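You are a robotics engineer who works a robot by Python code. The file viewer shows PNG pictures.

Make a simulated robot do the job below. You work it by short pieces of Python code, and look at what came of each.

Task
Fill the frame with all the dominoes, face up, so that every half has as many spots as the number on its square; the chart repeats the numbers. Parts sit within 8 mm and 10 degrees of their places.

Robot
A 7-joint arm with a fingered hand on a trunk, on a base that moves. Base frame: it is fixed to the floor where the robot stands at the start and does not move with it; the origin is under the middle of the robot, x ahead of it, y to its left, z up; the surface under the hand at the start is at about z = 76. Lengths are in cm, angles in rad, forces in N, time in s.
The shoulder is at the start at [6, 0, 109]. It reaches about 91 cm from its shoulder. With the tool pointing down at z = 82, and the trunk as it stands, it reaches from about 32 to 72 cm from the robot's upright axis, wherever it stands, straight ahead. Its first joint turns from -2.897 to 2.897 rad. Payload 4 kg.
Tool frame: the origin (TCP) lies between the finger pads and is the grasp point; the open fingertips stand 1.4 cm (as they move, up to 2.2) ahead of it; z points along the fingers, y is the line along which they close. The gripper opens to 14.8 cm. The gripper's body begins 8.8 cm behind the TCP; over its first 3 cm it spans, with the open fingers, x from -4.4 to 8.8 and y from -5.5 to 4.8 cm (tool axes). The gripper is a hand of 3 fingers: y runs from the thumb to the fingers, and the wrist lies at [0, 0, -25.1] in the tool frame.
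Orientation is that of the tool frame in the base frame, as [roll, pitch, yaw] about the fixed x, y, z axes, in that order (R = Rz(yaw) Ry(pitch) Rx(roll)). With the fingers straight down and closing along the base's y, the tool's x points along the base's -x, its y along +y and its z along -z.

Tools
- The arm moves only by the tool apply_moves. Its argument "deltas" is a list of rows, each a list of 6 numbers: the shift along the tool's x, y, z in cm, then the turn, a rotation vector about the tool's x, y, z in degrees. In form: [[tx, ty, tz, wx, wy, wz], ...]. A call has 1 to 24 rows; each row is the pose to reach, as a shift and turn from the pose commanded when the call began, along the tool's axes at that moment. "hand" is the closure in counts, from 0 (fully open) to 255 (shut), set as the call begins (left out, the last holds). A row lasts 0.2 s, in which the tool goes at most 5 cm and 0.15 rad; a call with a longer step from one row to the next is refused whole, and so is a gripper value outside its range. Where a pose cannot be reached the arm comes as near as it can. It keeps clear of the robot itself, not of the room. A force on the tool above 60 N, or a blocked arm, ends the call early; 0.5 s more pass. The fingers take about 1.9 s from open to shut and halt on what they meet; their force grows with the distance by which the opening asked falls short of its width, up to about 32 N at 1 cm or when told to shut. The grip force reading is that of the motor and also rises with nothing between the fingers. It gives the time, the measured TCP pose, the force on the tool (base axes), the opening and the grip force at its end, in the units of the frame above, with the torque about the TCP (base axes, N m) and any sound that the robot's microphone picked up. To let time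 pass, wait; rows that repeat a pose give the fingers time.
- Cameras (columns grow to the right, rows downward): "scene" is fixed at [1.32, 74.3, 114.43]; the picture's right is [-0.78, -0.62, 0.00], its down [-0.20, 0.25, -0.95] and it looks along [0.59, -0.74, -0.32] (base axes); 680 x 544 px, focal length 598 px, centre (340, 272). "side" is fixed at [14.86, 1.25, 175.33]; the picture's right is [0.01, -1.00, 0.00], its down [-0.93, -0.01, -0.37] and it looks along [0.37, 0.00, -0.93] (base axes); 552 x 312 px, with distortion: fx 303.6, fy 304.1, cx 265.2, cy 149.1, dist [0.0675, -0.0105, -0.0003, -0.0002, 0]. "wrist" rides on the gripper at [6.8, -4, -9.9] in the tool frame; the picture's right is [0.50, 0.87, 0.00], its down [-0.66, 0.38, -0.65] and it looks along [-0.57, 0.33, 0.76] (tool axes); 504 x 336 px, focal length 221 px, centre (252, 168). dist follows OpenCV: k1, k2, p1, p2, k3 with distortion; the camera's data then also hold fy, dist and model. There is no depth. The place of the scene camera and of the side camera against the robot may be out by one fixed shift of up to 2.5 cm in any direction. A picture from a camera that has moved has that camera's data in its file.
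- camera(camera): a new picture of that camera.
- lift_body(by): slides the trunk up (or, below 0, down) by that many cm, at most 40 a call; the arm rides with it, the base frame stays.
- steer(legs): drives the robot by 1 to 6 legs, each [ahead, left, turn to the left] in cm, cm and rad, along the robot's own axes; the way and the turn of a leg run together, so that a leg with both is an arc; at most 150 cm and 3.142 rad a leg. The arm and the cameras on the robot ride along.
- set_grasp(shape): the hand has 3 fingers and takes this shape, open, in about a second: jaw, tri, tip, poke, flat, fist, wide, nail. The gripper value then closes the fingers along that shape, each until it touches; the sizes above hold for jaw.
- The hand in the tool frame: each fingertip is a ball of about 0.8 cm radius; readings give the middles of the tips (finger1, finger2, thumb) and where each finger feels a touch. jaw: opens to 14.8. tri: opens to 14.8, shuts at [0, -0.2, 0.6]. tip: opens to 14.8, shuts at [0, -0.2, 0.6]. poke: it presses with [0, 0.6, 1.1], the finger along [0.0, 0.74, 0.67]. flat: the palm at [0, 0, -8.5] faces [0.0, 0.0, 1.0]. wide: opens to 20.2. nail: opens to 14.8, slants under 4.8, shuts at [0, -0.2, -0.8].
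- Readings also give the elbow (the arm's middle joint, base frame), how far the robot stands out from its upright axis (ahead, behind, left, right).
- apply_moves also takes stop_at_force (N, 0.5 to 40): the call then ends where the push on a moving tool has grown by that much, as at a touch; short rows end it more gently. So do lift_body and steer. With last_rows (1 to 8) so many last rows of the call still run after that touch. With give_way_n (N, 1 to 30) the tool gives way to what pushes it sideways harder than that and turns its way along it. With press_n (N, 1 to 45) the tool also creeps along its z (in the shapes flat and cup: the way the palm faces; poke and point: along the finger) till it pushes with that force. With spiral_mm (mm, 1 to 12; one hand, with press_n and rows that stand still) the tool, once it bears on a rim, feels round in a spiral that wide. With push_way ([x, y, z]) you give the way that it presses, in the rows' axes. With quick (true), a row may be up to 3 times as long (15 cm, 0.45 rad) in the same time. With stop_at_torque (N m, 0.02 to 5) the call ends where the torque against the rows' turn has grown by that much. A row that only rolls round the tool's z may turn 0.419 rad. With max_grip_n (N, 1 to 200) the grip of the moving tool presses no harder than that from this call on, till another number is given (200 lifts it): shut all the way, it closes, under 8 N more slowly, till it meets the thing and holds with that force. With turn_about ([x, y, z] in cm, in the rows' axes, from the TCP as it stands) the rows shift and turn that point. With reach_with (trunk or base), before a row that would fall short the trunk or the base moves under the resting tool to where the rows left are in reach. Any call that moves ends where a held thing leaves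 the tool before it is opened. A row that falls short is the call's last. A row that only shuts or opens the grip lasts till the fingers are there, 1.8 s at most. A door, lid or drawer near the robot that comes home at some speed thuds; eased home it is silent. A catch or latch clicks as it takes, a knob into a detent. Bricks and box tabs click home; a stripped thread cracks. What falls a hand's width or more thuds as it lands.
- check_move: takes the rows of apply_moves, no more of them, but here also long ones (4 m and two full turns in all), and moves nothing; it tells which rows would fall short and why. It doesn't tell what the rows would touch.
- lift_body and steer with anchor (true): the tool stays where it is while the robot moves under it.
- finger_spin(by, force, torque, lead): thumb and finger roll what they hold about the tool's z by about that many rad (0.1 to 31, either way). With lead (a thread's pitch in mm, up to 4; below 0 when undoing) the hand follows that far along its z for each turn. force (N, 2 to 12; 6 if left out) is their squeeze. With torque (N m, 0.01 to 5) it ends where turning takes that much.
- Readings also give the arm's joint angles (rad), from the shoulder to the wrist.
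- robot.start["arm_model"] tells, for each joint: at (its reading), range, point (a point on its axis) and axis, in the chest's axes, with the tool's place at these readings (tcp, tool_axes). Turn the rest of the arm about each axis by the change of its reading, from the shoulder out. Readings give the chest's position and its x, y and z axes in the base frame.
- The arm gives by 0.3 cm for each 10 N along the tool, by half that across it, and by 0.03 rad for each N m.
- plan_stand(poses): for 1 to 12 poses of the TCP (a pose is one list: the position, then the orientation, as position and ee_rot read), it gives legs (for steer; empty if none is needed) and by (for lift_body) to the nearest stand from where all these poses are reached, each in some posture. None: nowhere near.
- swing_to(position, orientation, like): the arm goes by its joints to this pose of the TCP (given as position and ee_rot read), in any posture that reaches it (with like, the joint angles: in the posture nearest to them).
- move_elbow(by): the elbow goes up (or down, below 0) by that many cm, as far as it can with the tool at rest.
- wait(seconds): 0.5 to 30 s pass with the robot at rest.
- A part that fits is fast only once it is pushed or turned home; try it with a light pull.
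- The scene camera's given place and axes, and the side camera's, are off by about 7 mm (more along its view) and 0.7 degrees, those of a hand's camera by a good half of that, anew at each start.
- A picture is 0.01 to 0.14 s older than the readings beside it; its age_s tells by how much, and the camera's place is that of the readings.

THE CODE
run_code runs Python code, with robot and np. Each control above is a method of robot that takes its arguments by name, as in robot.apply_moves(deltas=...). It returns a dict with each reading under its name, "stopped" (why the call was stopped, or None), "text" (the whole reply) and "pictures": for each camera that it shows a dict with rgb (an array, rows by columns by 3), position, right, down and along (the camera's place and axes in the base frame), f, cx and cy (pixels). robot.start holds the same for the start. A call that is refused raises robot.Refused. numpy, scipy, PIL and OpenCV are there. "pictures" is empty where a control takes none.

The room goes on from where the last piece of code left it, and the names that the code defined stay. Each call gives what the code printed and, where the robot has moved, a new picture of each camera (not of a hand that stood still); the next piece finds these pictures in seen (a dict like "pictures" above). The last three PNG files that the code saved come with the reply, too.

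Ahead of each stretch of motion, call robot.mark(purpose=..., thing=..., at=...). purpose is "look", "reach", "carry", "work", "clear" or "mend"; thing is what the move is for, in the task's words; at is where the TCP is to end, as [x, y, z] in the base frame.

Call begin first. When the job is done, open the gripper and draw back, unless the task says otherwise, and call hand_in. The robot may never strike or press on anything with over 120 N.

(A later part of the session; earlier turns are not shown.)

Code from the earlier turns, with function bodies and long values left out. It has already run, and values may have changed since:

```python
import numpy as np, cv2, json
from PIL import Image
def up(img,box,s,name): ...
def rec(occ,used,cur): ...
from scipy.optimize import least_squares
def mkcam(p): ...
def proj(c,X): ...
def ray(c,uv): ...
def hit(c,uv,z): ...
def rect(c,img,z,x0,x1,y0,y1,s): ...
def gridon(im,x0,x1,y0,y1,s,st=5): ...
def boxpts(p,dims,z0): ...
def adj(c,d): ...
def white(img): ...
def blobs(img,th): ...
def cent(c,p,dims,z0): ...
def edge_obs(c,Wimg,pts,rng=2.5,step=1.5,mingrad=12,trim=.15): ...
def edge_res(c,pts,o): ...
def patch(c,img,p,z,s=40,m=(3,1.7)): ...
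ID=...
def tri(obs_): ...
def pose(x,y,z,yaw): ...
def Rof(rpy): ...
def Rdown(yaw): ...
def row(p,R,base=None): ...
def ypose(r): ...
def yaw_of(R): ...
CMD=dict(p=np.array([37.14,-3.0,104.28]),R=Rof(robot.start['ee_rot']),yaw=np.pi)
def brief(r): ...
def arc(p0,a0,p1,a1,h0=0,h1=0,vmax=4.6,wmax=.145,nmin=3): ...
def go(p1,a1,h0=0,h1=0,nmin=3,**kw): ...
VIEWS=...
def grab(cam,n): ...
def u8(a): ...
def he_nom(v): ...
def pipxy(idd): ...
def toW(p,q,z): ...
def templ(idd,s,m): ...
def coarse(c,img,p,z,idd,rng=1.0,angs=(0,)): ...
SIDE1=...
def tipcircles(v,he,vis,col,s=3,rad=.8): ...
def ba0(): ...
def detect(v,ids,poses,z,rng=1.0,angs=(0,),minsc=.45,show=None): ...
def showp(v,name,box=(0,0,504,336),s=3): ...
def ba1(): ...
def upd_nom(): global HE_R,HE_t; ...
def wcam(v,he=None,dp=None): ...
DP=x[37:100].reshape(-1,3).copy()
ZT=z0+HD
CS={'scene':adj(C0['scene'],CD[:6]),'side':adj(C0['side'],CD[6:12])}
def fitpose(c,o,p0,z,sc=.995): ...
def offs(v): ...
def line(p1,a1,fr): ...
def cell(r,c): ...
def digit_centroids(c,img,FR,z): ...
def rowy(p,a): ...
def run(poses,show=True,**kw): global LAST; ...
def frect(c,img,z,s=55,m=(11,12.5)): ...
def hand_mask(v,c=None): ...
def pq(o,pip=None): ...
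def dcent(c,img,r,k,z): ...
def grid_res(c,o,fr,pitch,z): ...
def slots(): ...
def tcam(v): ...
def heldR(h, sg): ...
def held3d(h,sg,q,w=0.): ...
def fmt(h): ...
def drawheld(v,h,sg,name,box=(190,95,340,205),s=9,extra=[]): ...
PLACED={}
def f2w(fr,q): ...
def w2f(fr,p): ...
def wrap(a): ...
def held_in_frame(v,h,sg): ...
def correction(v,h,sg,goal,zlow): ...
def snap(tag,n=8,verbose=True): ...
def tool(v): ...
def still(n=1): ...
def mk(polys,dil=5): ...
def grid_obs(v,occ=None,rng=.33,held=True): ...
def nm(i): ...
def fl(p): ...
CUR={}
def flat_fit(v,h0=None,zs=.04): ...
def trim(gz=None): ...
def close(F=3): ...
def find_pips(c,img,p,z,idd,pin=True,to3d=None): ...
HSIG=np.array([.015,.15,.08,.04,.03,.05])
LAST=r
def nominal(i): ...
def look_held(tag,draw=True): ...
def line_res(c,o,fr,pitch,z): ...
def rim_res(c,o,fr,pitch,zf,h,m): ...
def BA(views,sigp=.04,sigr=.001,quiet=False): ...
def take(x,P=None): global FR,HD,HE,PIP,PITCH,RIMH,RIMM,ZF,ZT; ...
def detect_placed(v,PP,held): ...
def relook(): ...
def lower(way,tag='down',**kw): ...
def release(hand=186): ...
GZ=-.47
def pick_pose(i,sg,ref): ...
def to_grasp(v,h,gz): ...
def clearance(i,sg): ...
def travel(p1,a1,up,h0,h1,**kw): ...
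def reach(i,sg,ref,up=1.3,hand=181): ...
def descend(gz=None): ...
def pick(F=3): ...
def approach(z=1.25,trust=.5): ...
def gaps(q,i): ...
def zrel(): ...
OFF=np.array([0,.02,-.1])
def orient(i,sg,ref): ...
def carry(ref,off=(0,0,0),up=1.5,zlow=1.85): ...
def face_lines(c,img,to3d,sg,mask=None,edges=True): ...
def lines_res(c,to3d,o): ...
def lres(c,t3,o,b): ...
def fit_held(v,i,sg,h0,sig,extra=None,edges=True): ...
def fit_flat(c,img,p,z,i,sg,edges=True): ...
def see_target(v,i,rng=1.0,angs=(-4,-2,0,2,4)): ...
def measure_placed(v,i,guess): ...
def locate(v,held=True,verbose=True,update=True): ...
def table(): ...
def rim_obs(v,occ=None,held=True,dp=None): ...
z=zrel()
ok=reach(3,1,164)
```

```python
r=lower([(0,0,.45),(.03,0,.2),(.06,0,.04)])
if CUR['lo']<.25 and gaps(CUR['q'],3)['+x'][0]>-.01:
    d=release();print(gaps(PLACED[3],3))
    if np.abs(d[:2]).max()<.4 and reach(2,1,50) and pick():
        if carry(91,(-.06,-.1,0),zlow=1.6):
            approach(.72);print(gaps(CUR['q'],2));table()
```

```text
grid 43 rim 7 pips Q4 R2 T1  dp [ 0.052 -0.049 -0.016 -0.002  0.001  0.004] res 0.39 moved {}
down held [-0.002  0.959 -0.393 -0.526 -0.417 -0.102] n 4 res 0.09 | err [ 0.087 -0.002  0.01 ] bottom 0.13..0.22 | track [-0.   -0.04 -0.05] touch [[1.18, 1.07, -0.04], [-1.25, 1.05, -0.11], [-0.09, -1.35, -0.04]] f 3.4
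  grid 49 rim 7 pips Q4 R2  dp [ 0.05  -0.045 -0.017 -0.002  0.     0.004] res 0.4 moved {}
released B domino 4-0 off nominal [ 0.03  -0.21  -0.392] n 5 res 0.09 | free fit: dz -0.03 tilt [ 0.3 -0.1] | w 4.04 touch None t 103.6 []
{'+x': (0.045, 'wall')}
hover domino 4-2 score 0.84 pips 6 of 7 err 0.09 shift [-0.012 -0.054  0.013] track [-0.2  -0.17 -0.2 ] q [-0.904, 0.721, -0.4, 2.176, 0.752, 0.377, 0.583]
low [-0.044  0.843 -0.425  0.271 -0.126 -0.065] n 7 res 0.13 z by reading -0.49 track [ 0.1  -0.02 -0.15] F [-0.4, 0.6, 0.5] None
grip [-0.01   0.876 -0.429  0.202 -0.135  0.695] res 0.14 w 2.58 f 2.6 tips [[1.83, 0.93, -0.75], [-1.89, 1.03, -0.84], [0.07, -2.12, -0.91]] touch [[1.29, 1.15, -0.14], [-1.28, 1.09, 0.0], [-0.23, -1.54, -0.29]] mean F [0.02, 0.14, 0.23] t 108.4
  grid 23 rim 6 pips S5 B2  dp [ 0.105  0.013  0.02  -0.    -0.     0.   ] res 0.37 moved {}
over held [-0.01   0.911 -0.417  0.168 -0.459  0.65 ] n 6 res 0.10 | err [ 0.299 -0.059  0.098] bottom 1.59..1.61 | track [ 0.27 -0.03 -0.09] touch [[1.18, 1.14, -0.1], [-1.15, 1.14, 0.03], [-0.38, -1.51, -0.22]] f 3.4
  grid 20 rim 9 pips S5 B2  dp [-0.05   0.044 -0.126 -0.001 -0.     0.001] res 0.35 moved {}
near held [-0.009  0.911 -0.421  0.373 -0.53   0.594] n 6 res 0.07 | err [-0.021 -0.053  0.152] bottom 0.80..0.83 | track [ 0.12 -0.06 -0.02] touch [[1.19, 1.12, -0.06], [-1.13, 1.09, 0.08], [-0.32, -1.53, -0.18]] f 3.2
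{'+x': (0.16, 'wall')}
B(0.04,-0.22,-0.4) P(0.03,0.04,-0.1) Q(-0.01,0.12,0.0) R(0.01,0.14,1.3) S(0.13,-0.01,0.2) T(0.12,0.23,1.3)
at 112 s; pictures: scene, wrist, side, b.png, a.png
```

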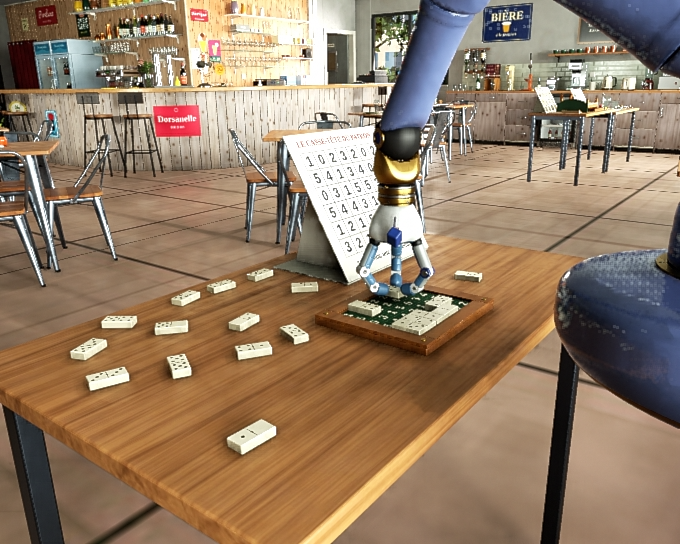

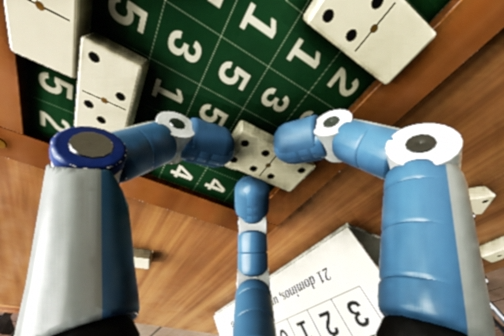

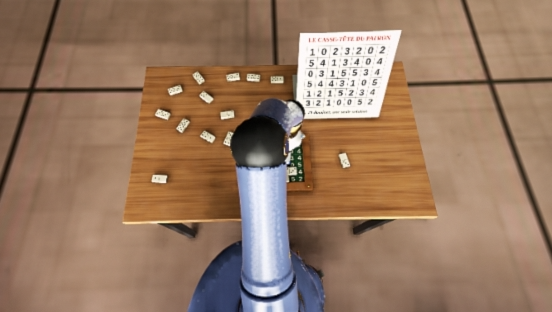

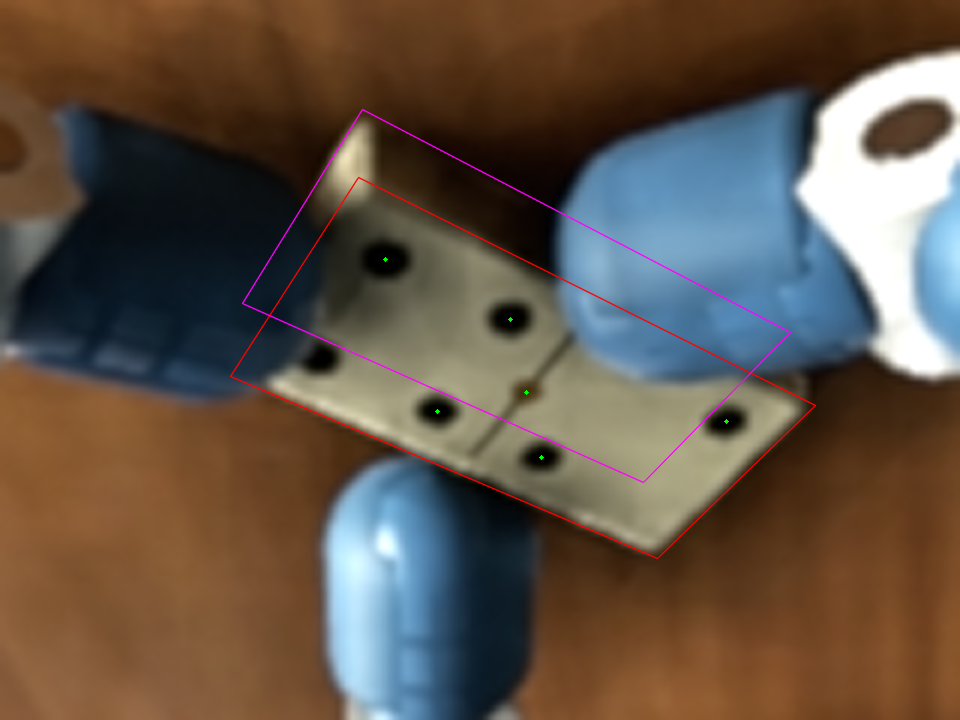

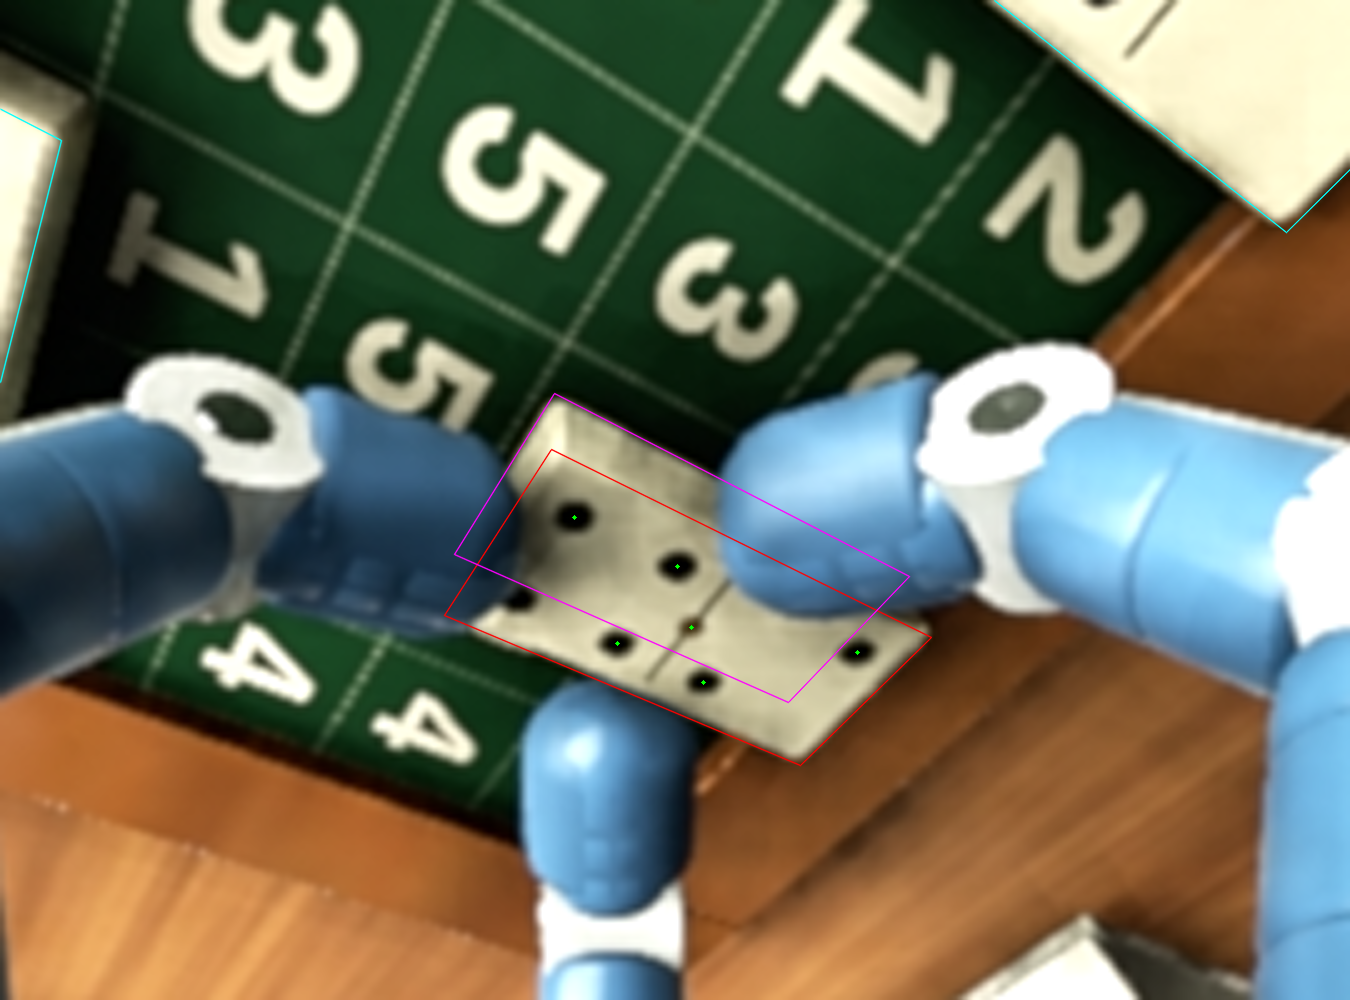

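```python
r=lower([(0,0,.45),(.04,0,.2),(.08,0,.02)])
if CUR['lo']<.25 and gaps(CUR['q'],2)['+x'][0]>-.02:
    d=release();print(gaps(PLACED[2],2));table()
tags={w['tag']:w for w in VIEWS}
def bright(im): return u8(255*(np.clip(im,0,255)/255)**.55)
a_=bright(tags['hoverS']['img']);b_=bright(tags['over8']['img']);c_=bright(tags['hover4']['img']);d_=bright(tags['hover2']['img'])
Image.fromarray(cv2.resize(np.vstack([np.hstack([a_,b_]),np.hstack([c_,d_])]),None,fx=1.5,fy=1.5,interpolation=cv2.INTER_CUBIC)).save('a.png')
im,_=grab('scene',3);up(bright(im),(480,200,680,544),3,'b.png')
print(LAST['text'])
```

```text
grid 20 rim 7 pips S4 B2  dp [ 0.025  0.006 -0.089 -0.001  0.    -0.   ] res 0.47 moved {}
down held [-0.002  0.905 -0.432  0.305 -0.619  0.529] n 6 res 0.10 | err [ 0.047 -0.011  0.134] bottom 0.01..0.05 | track [ 0.09 -0.08 -0.03] touch [[1.21, 1.05, -0.16], [-1.19, 1.11, 0.06], [-0.38, -1.51, -0.31]] f 3.3
  grid 23 rim 7 pips S4 B2  dp [ 0.028  0.008 -0.093 -0.     0.     0.   ] res 0.58 moved {}
released E domino 4-2 off nominal [ 0.027 -0.122  0.487] n 7 res 0.11 | free fit: dz 0.01 tilt [ 0.2 -0.2] | w 3.83 touch None t 114.5 []
{'+x': (0.046, 'wall')}
B(0.04,-0.22,-0.5) E(0.03,-0.12,0.5) P(0.03,0.04,-0.1) Q(-0.01,0.12,0.0) R(0.01,0.14,1.3) S(0.13,-0.01,0.1) T(0.12,0.23,1.3)
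time_s: 114.5
position: [53.2, -4.93, 78.05]
ee_rot: [3.14, -0.003, 1.61]
contact_force: [0.0, -0.6, 0.3]
mean force: [-0.08, -0.1, -0.02]
torque: [0.05, -0.01, 0.03]
grip_width: 3.83
grasp_force: 0.1
shape: nail
fingertips: [[2.44, 1.45, -0.83], [-2.47, 1.21, -0.7], [-0.06, -2.81, -0.75]]
joint angles: [-0.117, 0.866, -0.297, 1.756, 0.422, 0.585, -0.475]
elbow: [33.88, 1.97, 128.18]
joints allow a turn about the tool's z of: [4.014, -3.665]
trunk travel left (down, up): [-52.6, 6.4]
robot x, y, heading: [0.4, -0.03, -0.001]
stands out: [58.8, 28.5, 32.7, 26.1]
chest position: [0.01, -0.02, 109.09]
chest axes: [[1.0, 0.0, -0.0001], [0.0, 1.0, -0.0001], [0.0001, 0.0001, 1.0]]
at 115 s; pictures: scene, wrist, side, a.png, b.png
```

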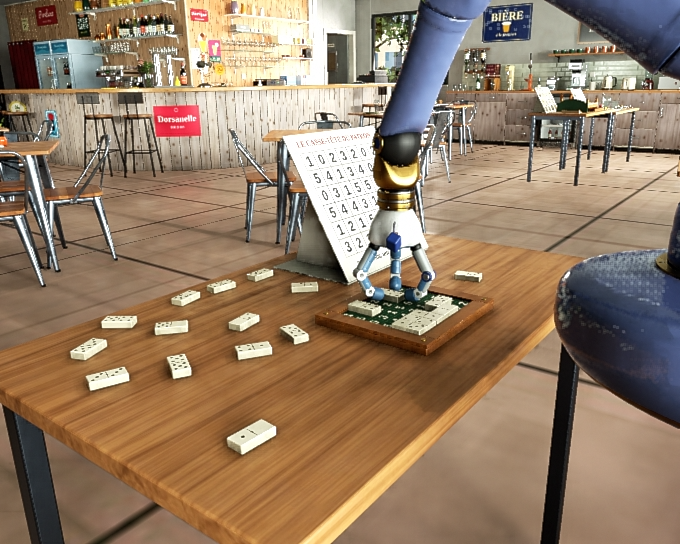

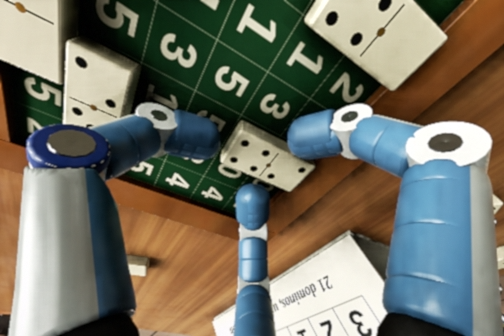

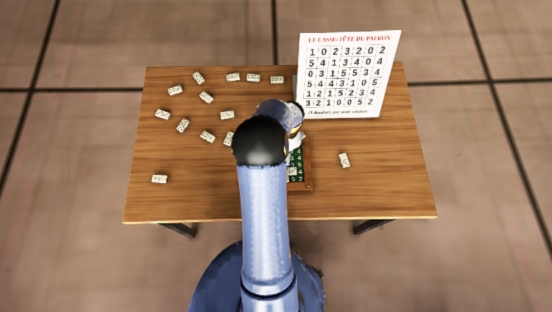

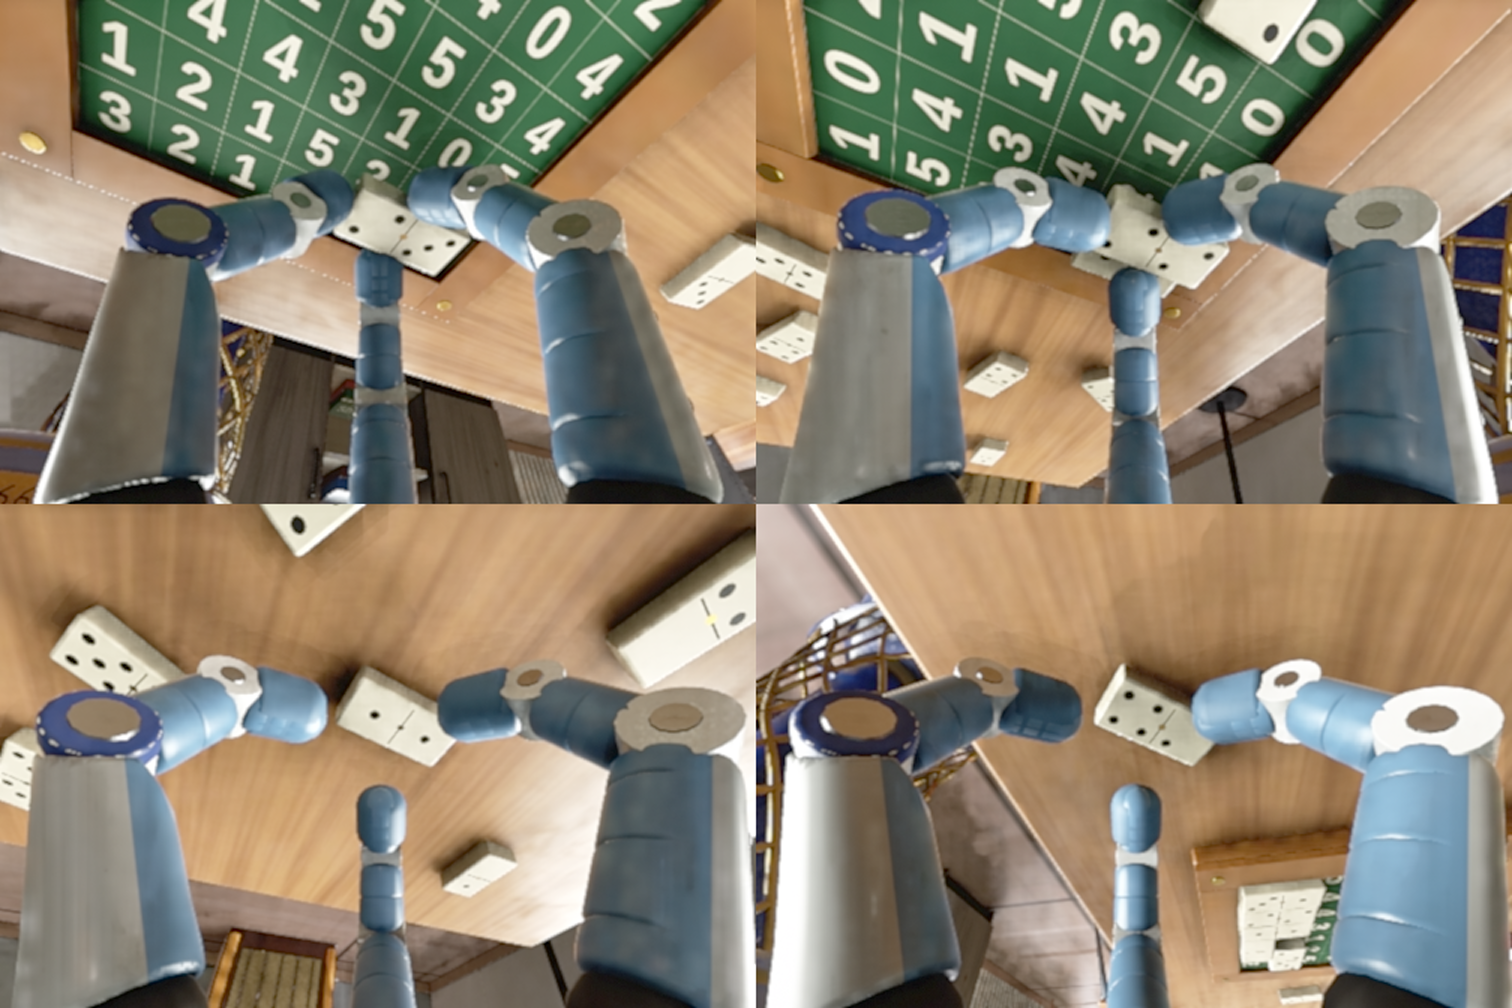

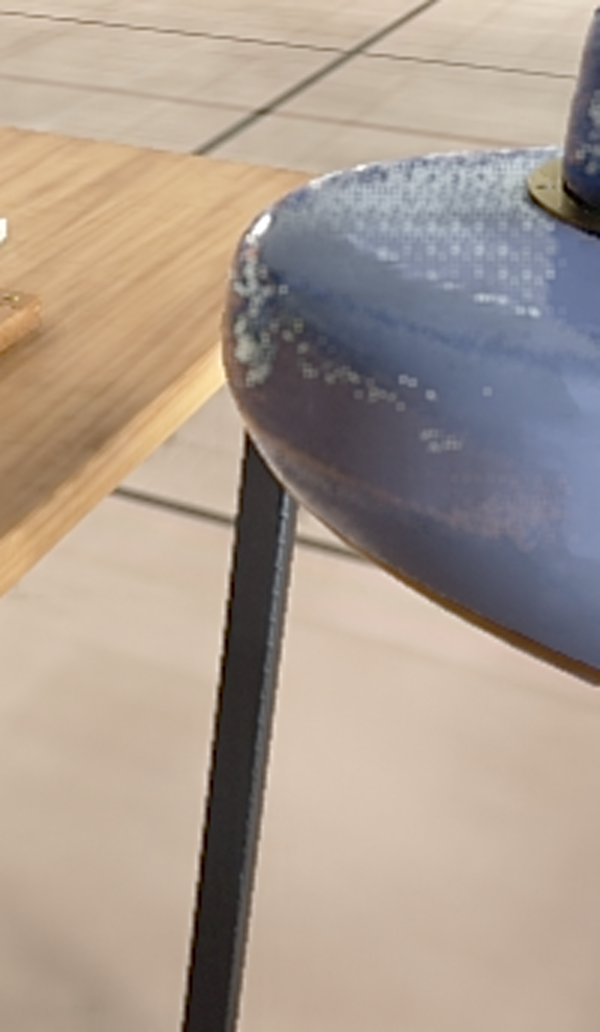

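```python
up(bright(SIDE1),(150,190,400,312),6,'a.png')
sc_pts=np.array([(560,148),(450,152),(350,168),(280,200),(240,245),(222,320),(228,385),(260,455),(330,530),(420,590),(520,648),(598,686)])/3+[480,200]-.33
sd_pts=np.array([(190.5,305),(194,290),(202,274),(262,237.8),(280,241),(298,250),(312,265),(321,282),(325.5,300)])
def sil(c,uv,x):
    d=ray(c,uv)/[x[3],x[4],x[5]];o=(c['t']-x[:3])/[x[3],x[4],x[5]];d/=np.linalg.norm(d,axis=1)[:,None]
    return np.linalg.norm(o-(d@o)[:,None]*d,axis=1)-1
s=least_squares(lambda x:np.r_[sil(CS['scene'],sc_pts,x),sil(CS['side'],sd_pts,x)],[5,0,85,16,16,8]);print(s.x.round(1),s.fun.round(2))
w=tags['hover2'];c=wcam(w);print(c['t'])
for uv in[(0,125),(40,85),(78,67),(145,165),(122,188),(10,200),(10,300)]:
    d=ray(c,[uv])[0];d/=np.linalg.norm(d[:2]);t_=-(c['t'][:2]@d[:2]);print(uv,'nearest to axis',(c['t']+t_*d).round(1))
w=tags['hoverS'];c=wcam(w)
for uv in[(182,225),(176,260),(165,300),(150,215)]:
    d=ray(c,[uv])[0];d/=np.linalg.norm(d[:2]);t_=-(c['t'][:2]@d[:2]);print(uv,'nearest to axis',(c['t']+t_*d).round(1))
w=tags['over8'];c=wcam(w)
for uv in[(462,160),(470,230),(485,300),(500,150)]:
    d=ray(c,[uv])[0];d/=np.linalg.norm(d[:2]);t_=-(c['t'][:2]@d[:2]);print(uv,'nearest to axis',(c['t']+t_*d).round(1))
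print('legs',hit(CS['side'],[(192,233),(357,230)],0).round(1),'corner',hit(CS['side'],[(123,221),(437,216)],76.1).round(1))
up(bright(tags['hover2']['img']),(0,30,200,336),4,'b.png')
```

```text
[-31942.5      2.8     86.6  31967.2    569.     286.3] [-0.  0.  0.  0. -0. -0. -0.  0.  0.  0. -0. -0. -0. -0.  0. -0. -0.  0.  0.  0. -0.]
[38.40862899 26.50422711 87.72351936]
(0, 125) nearest to axis [-4.  15.6 56.4]
(40, 85) nearest to axis [-3.7 17.8 45.3]
(78, 67) nearest to axis [-3.8 17.4 33.2]
(145, 165) nearest to axis [ 5.1 -5.4 44.1]
(122, 188) nearest to axis [ 3.6 -4.1 53.1]
(10, 200) nearest to axis [-3.3  6.9 64.7]
(10, 300) nearest to axis [ 0.4 -0.5 76.7]
(182, 225) nearest to axis [  2.1 -10.9  57.9]
(176, 260) nearest to axis [  2.4 -11.6  66.9]
(165, 300) nearest to axis [  2.4 -11.6  74.9]
(150, 215) nearest to axis [ 0.1 -3.  56.6]
(462, 160) nearest to axis [-0.  -0.2 55.9]
(470, 230) nearest to axis [ 1.3  6.2 68.1]
(485, 300) nearest to axis [ 3.1 10.1 77.8]
(500, 150) nearest to axis [ 0.1 -4.9 58.2]
legs [[ 34.5  42.4   0. ]
 [ 36.7 -49.2  -0. ]] corner [[ 29.4  46.5  76.1]
 [ 31.5 -52.6  76.1]]
at 115 s; pictures: a.png, b.png
```

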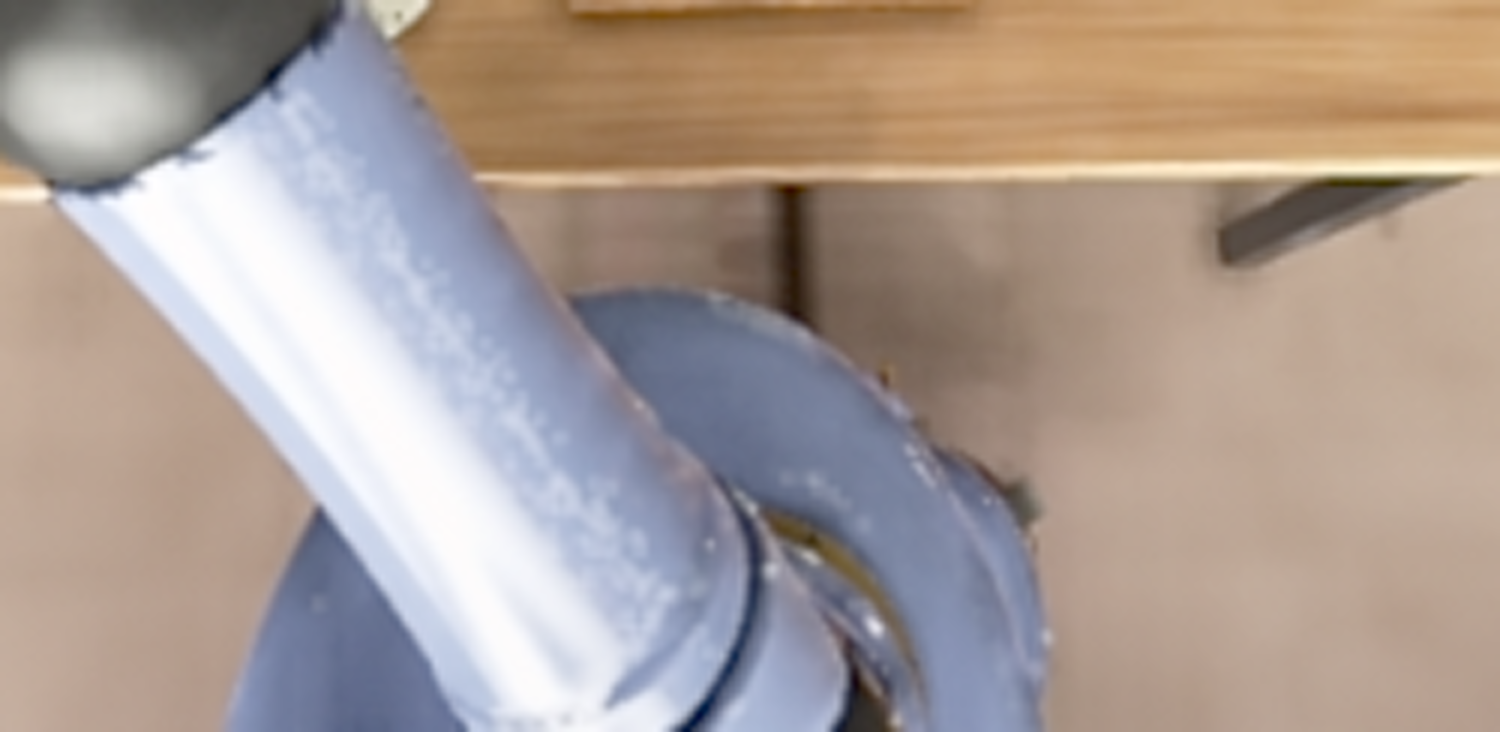

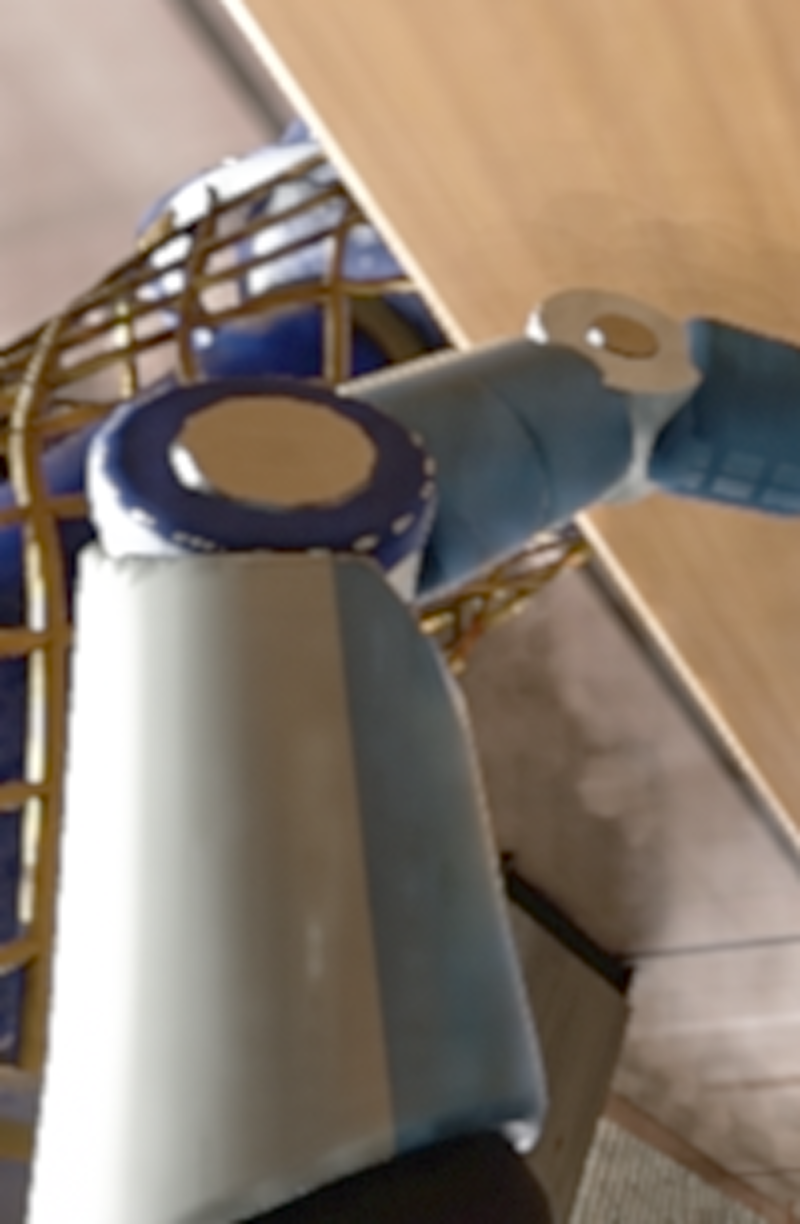

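```python
def resync(r):
    global LAST
    LAST=r;p,R=ypose(r);y=yaw_of(R);y=CMD['yaw']+wrap(y-CMD['yaw']);CMD.update(p=p-OFF,R=Rdown(y),yaw=y)
robot.mark(purpose='clear',thing=nm(2),at=fl(CMD['p']+[0,0,6]))
r=robot.lift_body(by=6.0);brief(r);resync(r)
robot.mark(purpose='reach',thing=nm(14),at=fl(CMD['p']+[15.5,13,0]))
r=robot.steer(legs=[[15.5,13.0,0.0]]);print(r['text']);resync(r)
v=snap('stand2');c=wcam(v);up(u8(v['img']),(0,0,504,336),3,'a.png')
for i in(17,18,9,16,15):
    if i in PLACED: continue
    o=detect(v,[i],{i:DP[i]},ZT,rng=1.5)
    if o: print(i,len(o[i]),(hit(c,o[i][:,2:],ZT)[:,:2]-toW(DP[i],pq(o[i]),0)[:,:2]).mean(0).round(2))
```

```text
{'stopped': None, 'time_s': 115.8, 'position': [53.26, -5.0, 83.89], 'ee_rot': [3.14, -0.003, 1.61], 'contact_force': [-1.0, -0.6, -0.6], 'grip_width': 3.85, 'grasp_force': 0.0, 'fingertips': [[2.44, 1.45, -0.83], [-2.47, 1.21, -0.7], [-0.06, -2.81, -0.75]]}
['joint angles: [-0.131, 0.873, -0.316, 1.752, 0.452, 0.588, -0.497]']
time_s: 117.9
position: [69.09, 8.74, 83.93]
ee_rot: [-3.141, -0.004, 1.614]
contact_force: [0.2, 0.0, -0.3]
torque: [-0.01, 0.04, 0.0]
grip_width: 3.85
grasp_force: 0.3
shape: nail
fingertips: [[2.44, 1.45, -0.83], [-2.47, 1.21, -0.7], [-0.06, -2.81, -0.75]]
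joint angles: [-0.131, 0.871, -0.316, 1.752, 0.45, 0.588, -0.497]
elbow: [49.75, 16.34, 133.98]
trunk travel left (down, up): [-58.6, 0.4]
robot x, y, heading: [15.89, 13.59, 0.0]
stands out: [58.9, 33.0, 32.7, 31.9]
chest position: [15.86, 13.76, 115.16]
chest axes: [[1.0, 0.0024, -0.0005], [-0.0024, 1.0, -0.0004], [0.0005, 0.0004, 1.0]]
18 4 [0.04 0.1 ]
16 7 [0.01 0.17]
15 9 [-0.04  0.12]
at 118 s; pictures: scene, wrist, side, a.png
```

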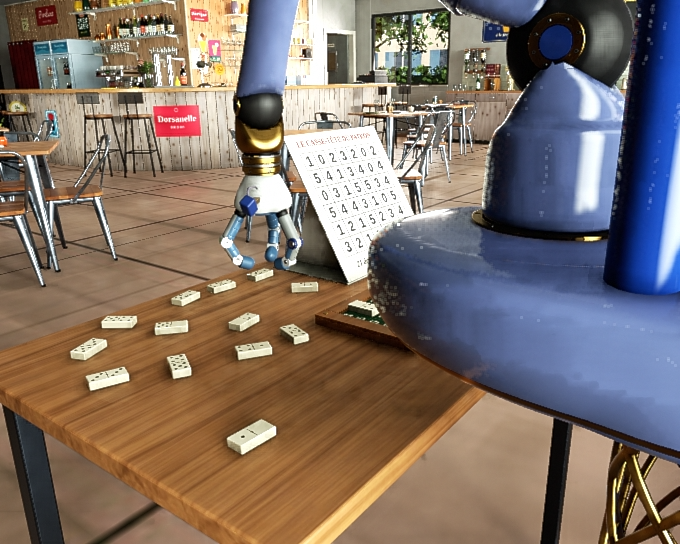

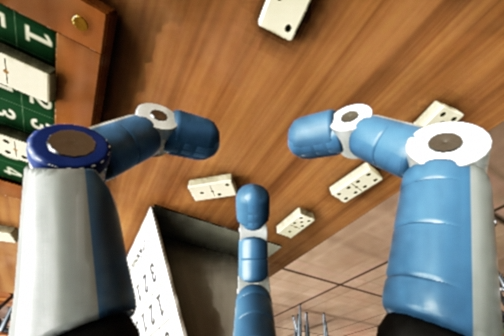

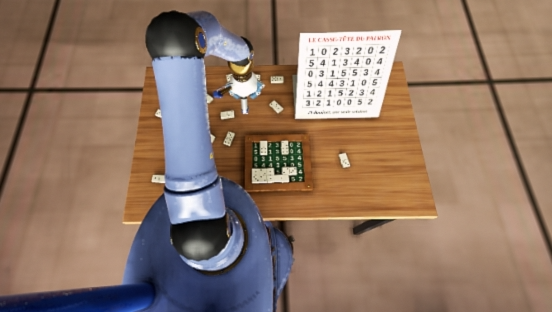

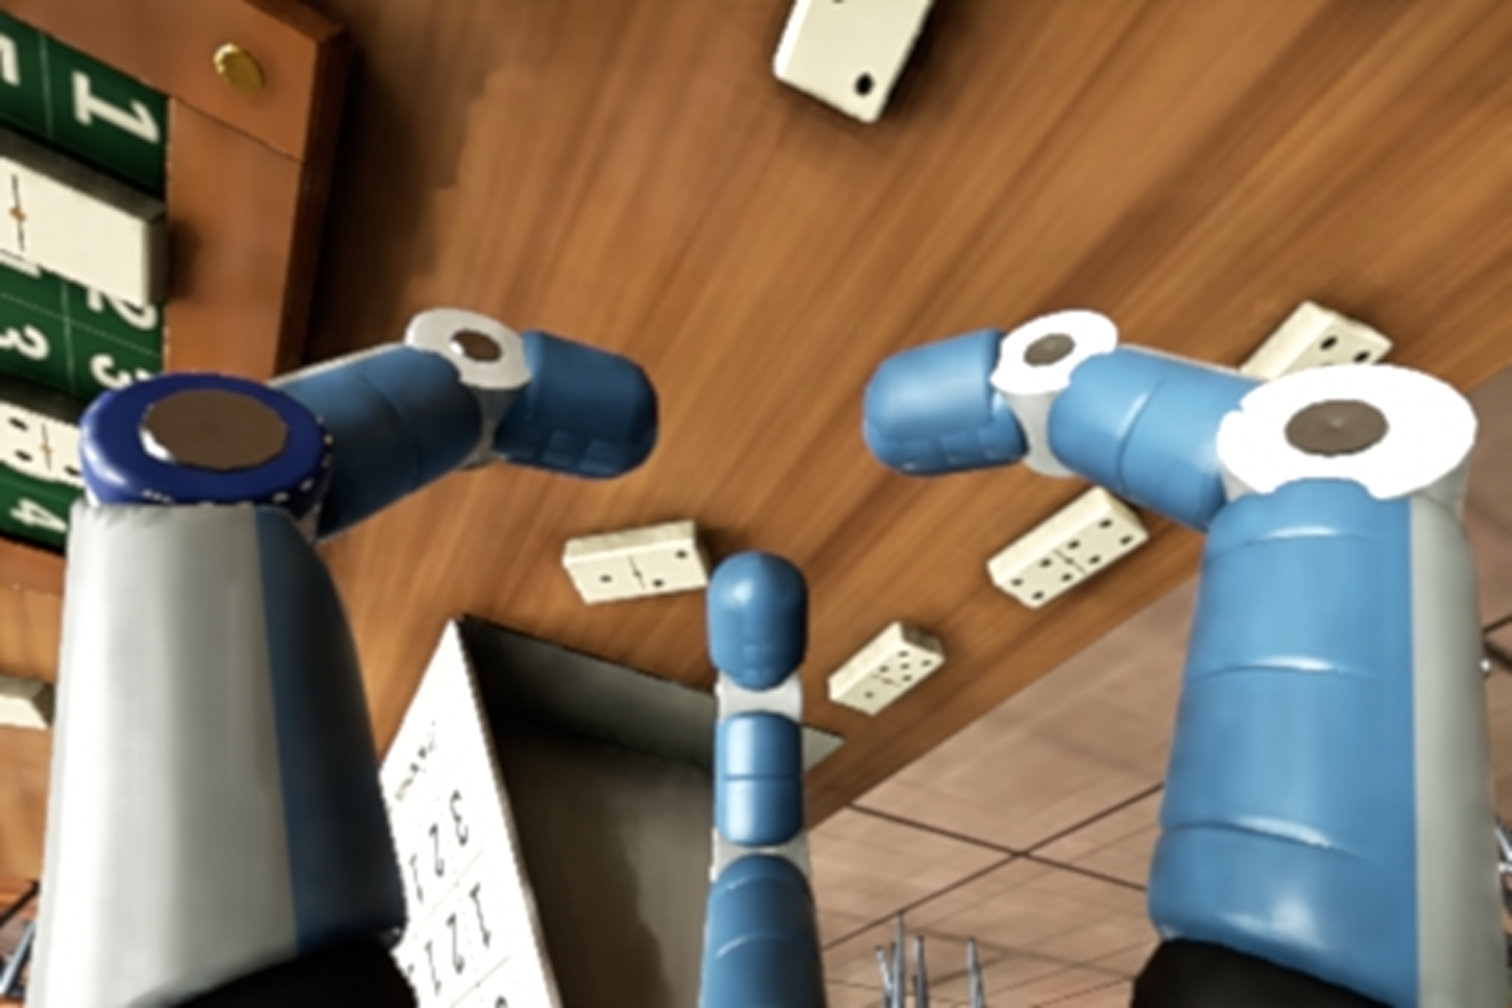

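```python
def arc(p0,a0,p1,a1,h0=0,h1=0,vmax=4.6,wmax=.145,nmin=3,bulge=(0,0)):
    p0=np.array(p0,float);p1=np.array(p1,float);t=np.linspace(0,1,400)[:,None]
    c0=p0+[0,0,h0];c1=p1+[0,0,h1]
    P=(1-t)**3*p0+3*(1-t)**2*t*c0+3*(1-t)*t*t*c1+t**3*p1
    w=(3*t*t-2*t**3).ravel();A=a0+(a1-a0)*w;P[:,:2]+=(4*w*(1-w))[:,None]*np.array(bulge)
    ds=np.maximum(np.linalg.norm(np.diff(P,axis=0),axis=1)/vmax,np.abs(np.diff(A))/wmax)+1e-9;s=np.r_[0,np.cumsum(ds)]
    n=nmin
    while True:
        v=np.ones(n);v[0]=.45;v[-1]=.3
        if n>3: v[-2]=.7;v[1]=.85
        if v.sum()>=s[-1]: break
        n+=1
    q=np.cumsum(v)/v.sum()*s[-1]
    return [(np.array([np.interp(x,s,P[:,k]) for k in range(3)]),float(np.interp(x,s,A))) for x in q]
BULGE=[0,0]
def chart_clear(ps):
    """smallest gap between the hand (palm, knuckles, camera) and the chart along a path"""
    u,w=np.meshgrid(np.linspace(0,1,40),np.linspace(0,1,40));C=np.c_[66.1+15.1*u.ravel()+.7*w.ravel(),-8.8-30.5*w.ravel(),76.1+26.7*u.ravel()]
    B=np.c_[np.linspace(66,85.2,30),np.full(30,-8.4),np.full(30,76.3)];C=np.vstack([C,B]);best=99
    S_=[((0,0,-11),5.3),((0,0,-16),4),((0,0,-25),4.6),((7.6,-4.5,-10.8),2)]+[((r*np.cos(k),r*np.sin(k),z),q) for k in np.radians([30,150,270]) for r,z,q in((2.9,-.8,1.05),(4.85,-1.25,1.2),(6.5,-4,1.3))]
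    for p,a in ps:
        for c,q in S_: best=min(best,np.linalg.norm(C-(p+Rdown(a)@np.array(c)),axis=1).min()-q)
    return best
def travel(p1,a1,up,h0,h1,**kw):
    p0=CMD['p'].copy();a0=CMD['yaw'];ps=[]
    if up>0: ps=[(p0+[0,0,up*.35],a0),(p0+[0,0,up],a0)]
    ps+=arc(p0+[0,0,up],a0,p1,a1,h0,h1,bulge=BULGE);BULGE[:]=[0,0]
    sub=ps if len(ps)<=24 else [ps[k] for k in np.linspace(0,len(ps)-1,24).round().astype(int)]
    ck=robot.check_move(deltas=[rowy(p,a) for p,a in sub])['text'];cc=chart_clear(ps)
    if not ck.startswith('every') or cc<.5: raise RuntimeError('not moved: %s | chart gap %.1f'%(ck,cc))
    while len(ps)>24:
        k=24 if len(ps)>27 else 20
        r=run(ps[:k],show=False,**kw);ps=ps[k:]
        if r['stopped']: return r
    return run(ps,show=False,**kw)
def reach(i,sg,ref,up=1.3,hand=181,h0=3):
    xy,a=pick_pose(i,sg,np.radians(ref));CUR.clear();CUR.update(i=i,sg=sg);t=np.r_[xy,78.3]-OFF
    robot.mark(purpose='reach',thing=nm(i),at=fl([*xy,ZT+GZ]))
    r=travel(t,a,up,h0,4.5,hand=hand)
    v=snap('hover%d'%i);p,sc,o,e=see_target(v,i)
    print('hover',nm(i),'score %.2f'%sc,'pips',len(o),'of',sum(ID[i])+1,'err %.2f'%e,'shift',(p-DP[i]).round(3),'track',(tool(v)[0]-CMD['p']).round(2),'q',r['joint angles'],r['trunk travel left (down, up)'])
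    ok=sc>.5 and e<1 and r['stopped'] is None and len(o)>=max(1,sum(ID[i])-2)
    if ok: DP[i]=p
    CUR['v']=v;return ok
if reach(14,1,11,up=0,h0=0) and pick():
    if carry(1,(.05,.15,0)):
        approach();print(gaps(CUR['q'],14));table()
```

```text
hover domino 5-2 score 0.76 pips 7 of 8 err 0.15 shift [0.01  0.071 0.015] track [-0.04  0.07  0.08] q [-0.269, 1.401, -0.613, 0.88, 0.73, 1.033, 1.098] [-58.6, 0.4]
low [ 0.068  1.007 -0.568 -0.456 -0.129 -0.132] n 8 res 0.15 z by reading -0.59 track [-0.12  0.04 -0.15] F [0.4, 0.1, 0.8] None
trimmed [-0.073  0.943 -0.51  -0.382 -0.086 -0.207]
grip [ 0.08   0.922 -0.501 -0.333 -0.328 -0.185] res 0.09 w 2.57 f 2.6 tips [[1.87, 1.06, -0.81], [-1.78, 0.95, -0.77], [-0.04, -1.98, -0.89]] touch [[1.29, 1.11, -0.06], [-1.14, 1.05, -0.1], [-0.06, -1.55, -0.44]] mean F [-0.09, -0.2, 0.53] t 123.7
{'stopped': 'stopped in row 6: the held thing left the tool; the commanded pose is now the measured one', 'time_s': 125.3, 'position': [78.29, 12.66, 80.55], 'ee_rot': [-3.135, -0.01, 0.188], 'contact_force': [-1.0, -0.3, 0.3], 'grip_width': 2.57, 'grasp_force': 2.6, 'fingertips': [[1.87, 1.06, -0.81], [-1.78, 0.95, -0.77], [-0.04, -1.98, -0.89]]}
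['touch: [[1.32, 1.13, -0.06], [-1.12, 1.01, -0.1], -]', 'joint angles: [-0.323, 1.206, -0.604, 1.288, 0.773, 0.874, 0.913]', "joints allow a turn about the tool's z of: [2.269, -4.887]", 'stopped in row 6: the held thing left the tool; the commanded pose is now the measured one']
at 125 s; pictures: scene, wrist, side, b.png
```

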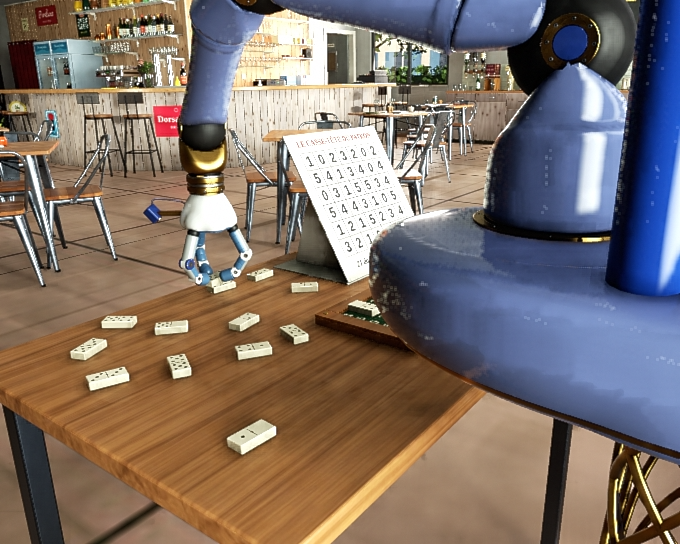

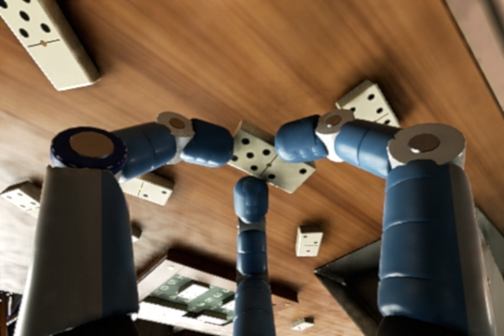

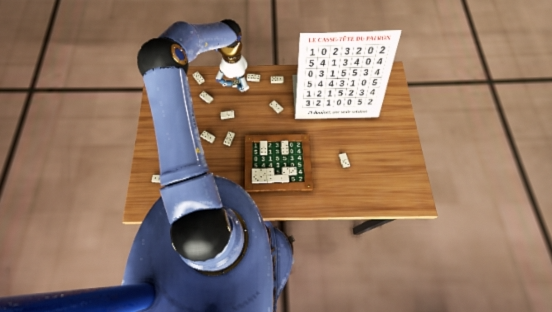

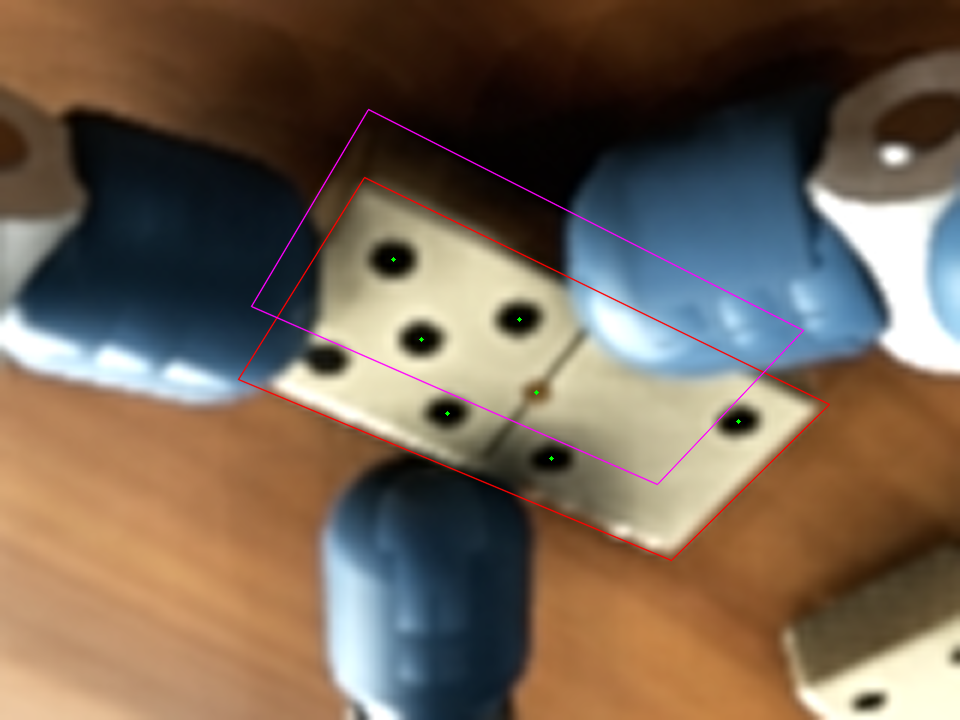

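```python
GZ=-.41;CMD['p']=CMD['p']-OFF
v=snap('mid14');h,sd,res=fit_held(v,14,1,CUR['h'],HSIG);print(fmt(h),len(v['heldo']),res.round(2))
if np.abs(h[3:5]).max()<.08 and h[2]<-.3:
    CUR['h']=h
    if carry(1,(.05,.15,0),up=0):
        approach();print(gaps(CUR['q'],14));table()
```

```text
[ 0.084  0.901 -0.49  -3.367 -1.039  0.538] 6 [-0.04 -0.06  0.01  0.05 -0.02  0.06 -0.08  0.01 -0.01  0.03  0.13 -0.16]
settle 9 [[-0.03, 0.0, 0.02], [-0.01, 0.0, -0.01], [0.0, 0.01, 0.0], [0.0, 0.0, 0.0]]
  grid 8 rim 4 pips S4 Q1 R2 T1  dp [ 0.055 -0.101 -0.056 -0.    -0.     0.   ] res 0.18 moved {}
over held [ 0.08   0.915 -0.452 -8.205 -1.797  0.868] n 6 res 0.14 | err [ 0.084 -0.261 -0.008] bottom 1.05..1.76 | track [ 0.11 -0.11 -0.51] touch [[1.31, 1.06, -0.13], [-1.14, 0.93, -0.11], None] f 2.9
settle 10 [[-0.01, 0.0, 0.03], [-0.01, 0.0, 0.03], [0.0, 0.0, 0.01], [0.0, 0.0, 0.0]]
  grid 9 rim 4 pips S4 Q2 R3  dp [ 0.077 -0.094  0.015  0.     0.     0.   ] res 0.26 moved {}
near held [ 0.08   0.915 -0.451 -8.206 -1.826  0.848] n 6 res 0.16 | err [ 0.057 -0.046 -0.024] bottom 1.00..1.70 | track [ 0.11 -0.09 -0.56] touch [[1.31, 1.15, -0.04], [-1.11, 1.02, -0.18], None] f 2.8
{'+x': (0.108, 'S'), '-x': (0.147, 'wall'), '+y': (0.265, 'T'), '-y': (0.187, 'wall')}
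B(0.04,-0.22,-0.5) E(0.03,-0.12,0.5) P(0.03,0.04,-0.1) Q(-0.01,0.12,0.0) R(0.00,0.13,1.3) S(0.13,-0.02,0.1) T(0.12,0.23,1.3)
at 137 s; pictures: scene, wrist, side, a.png
```

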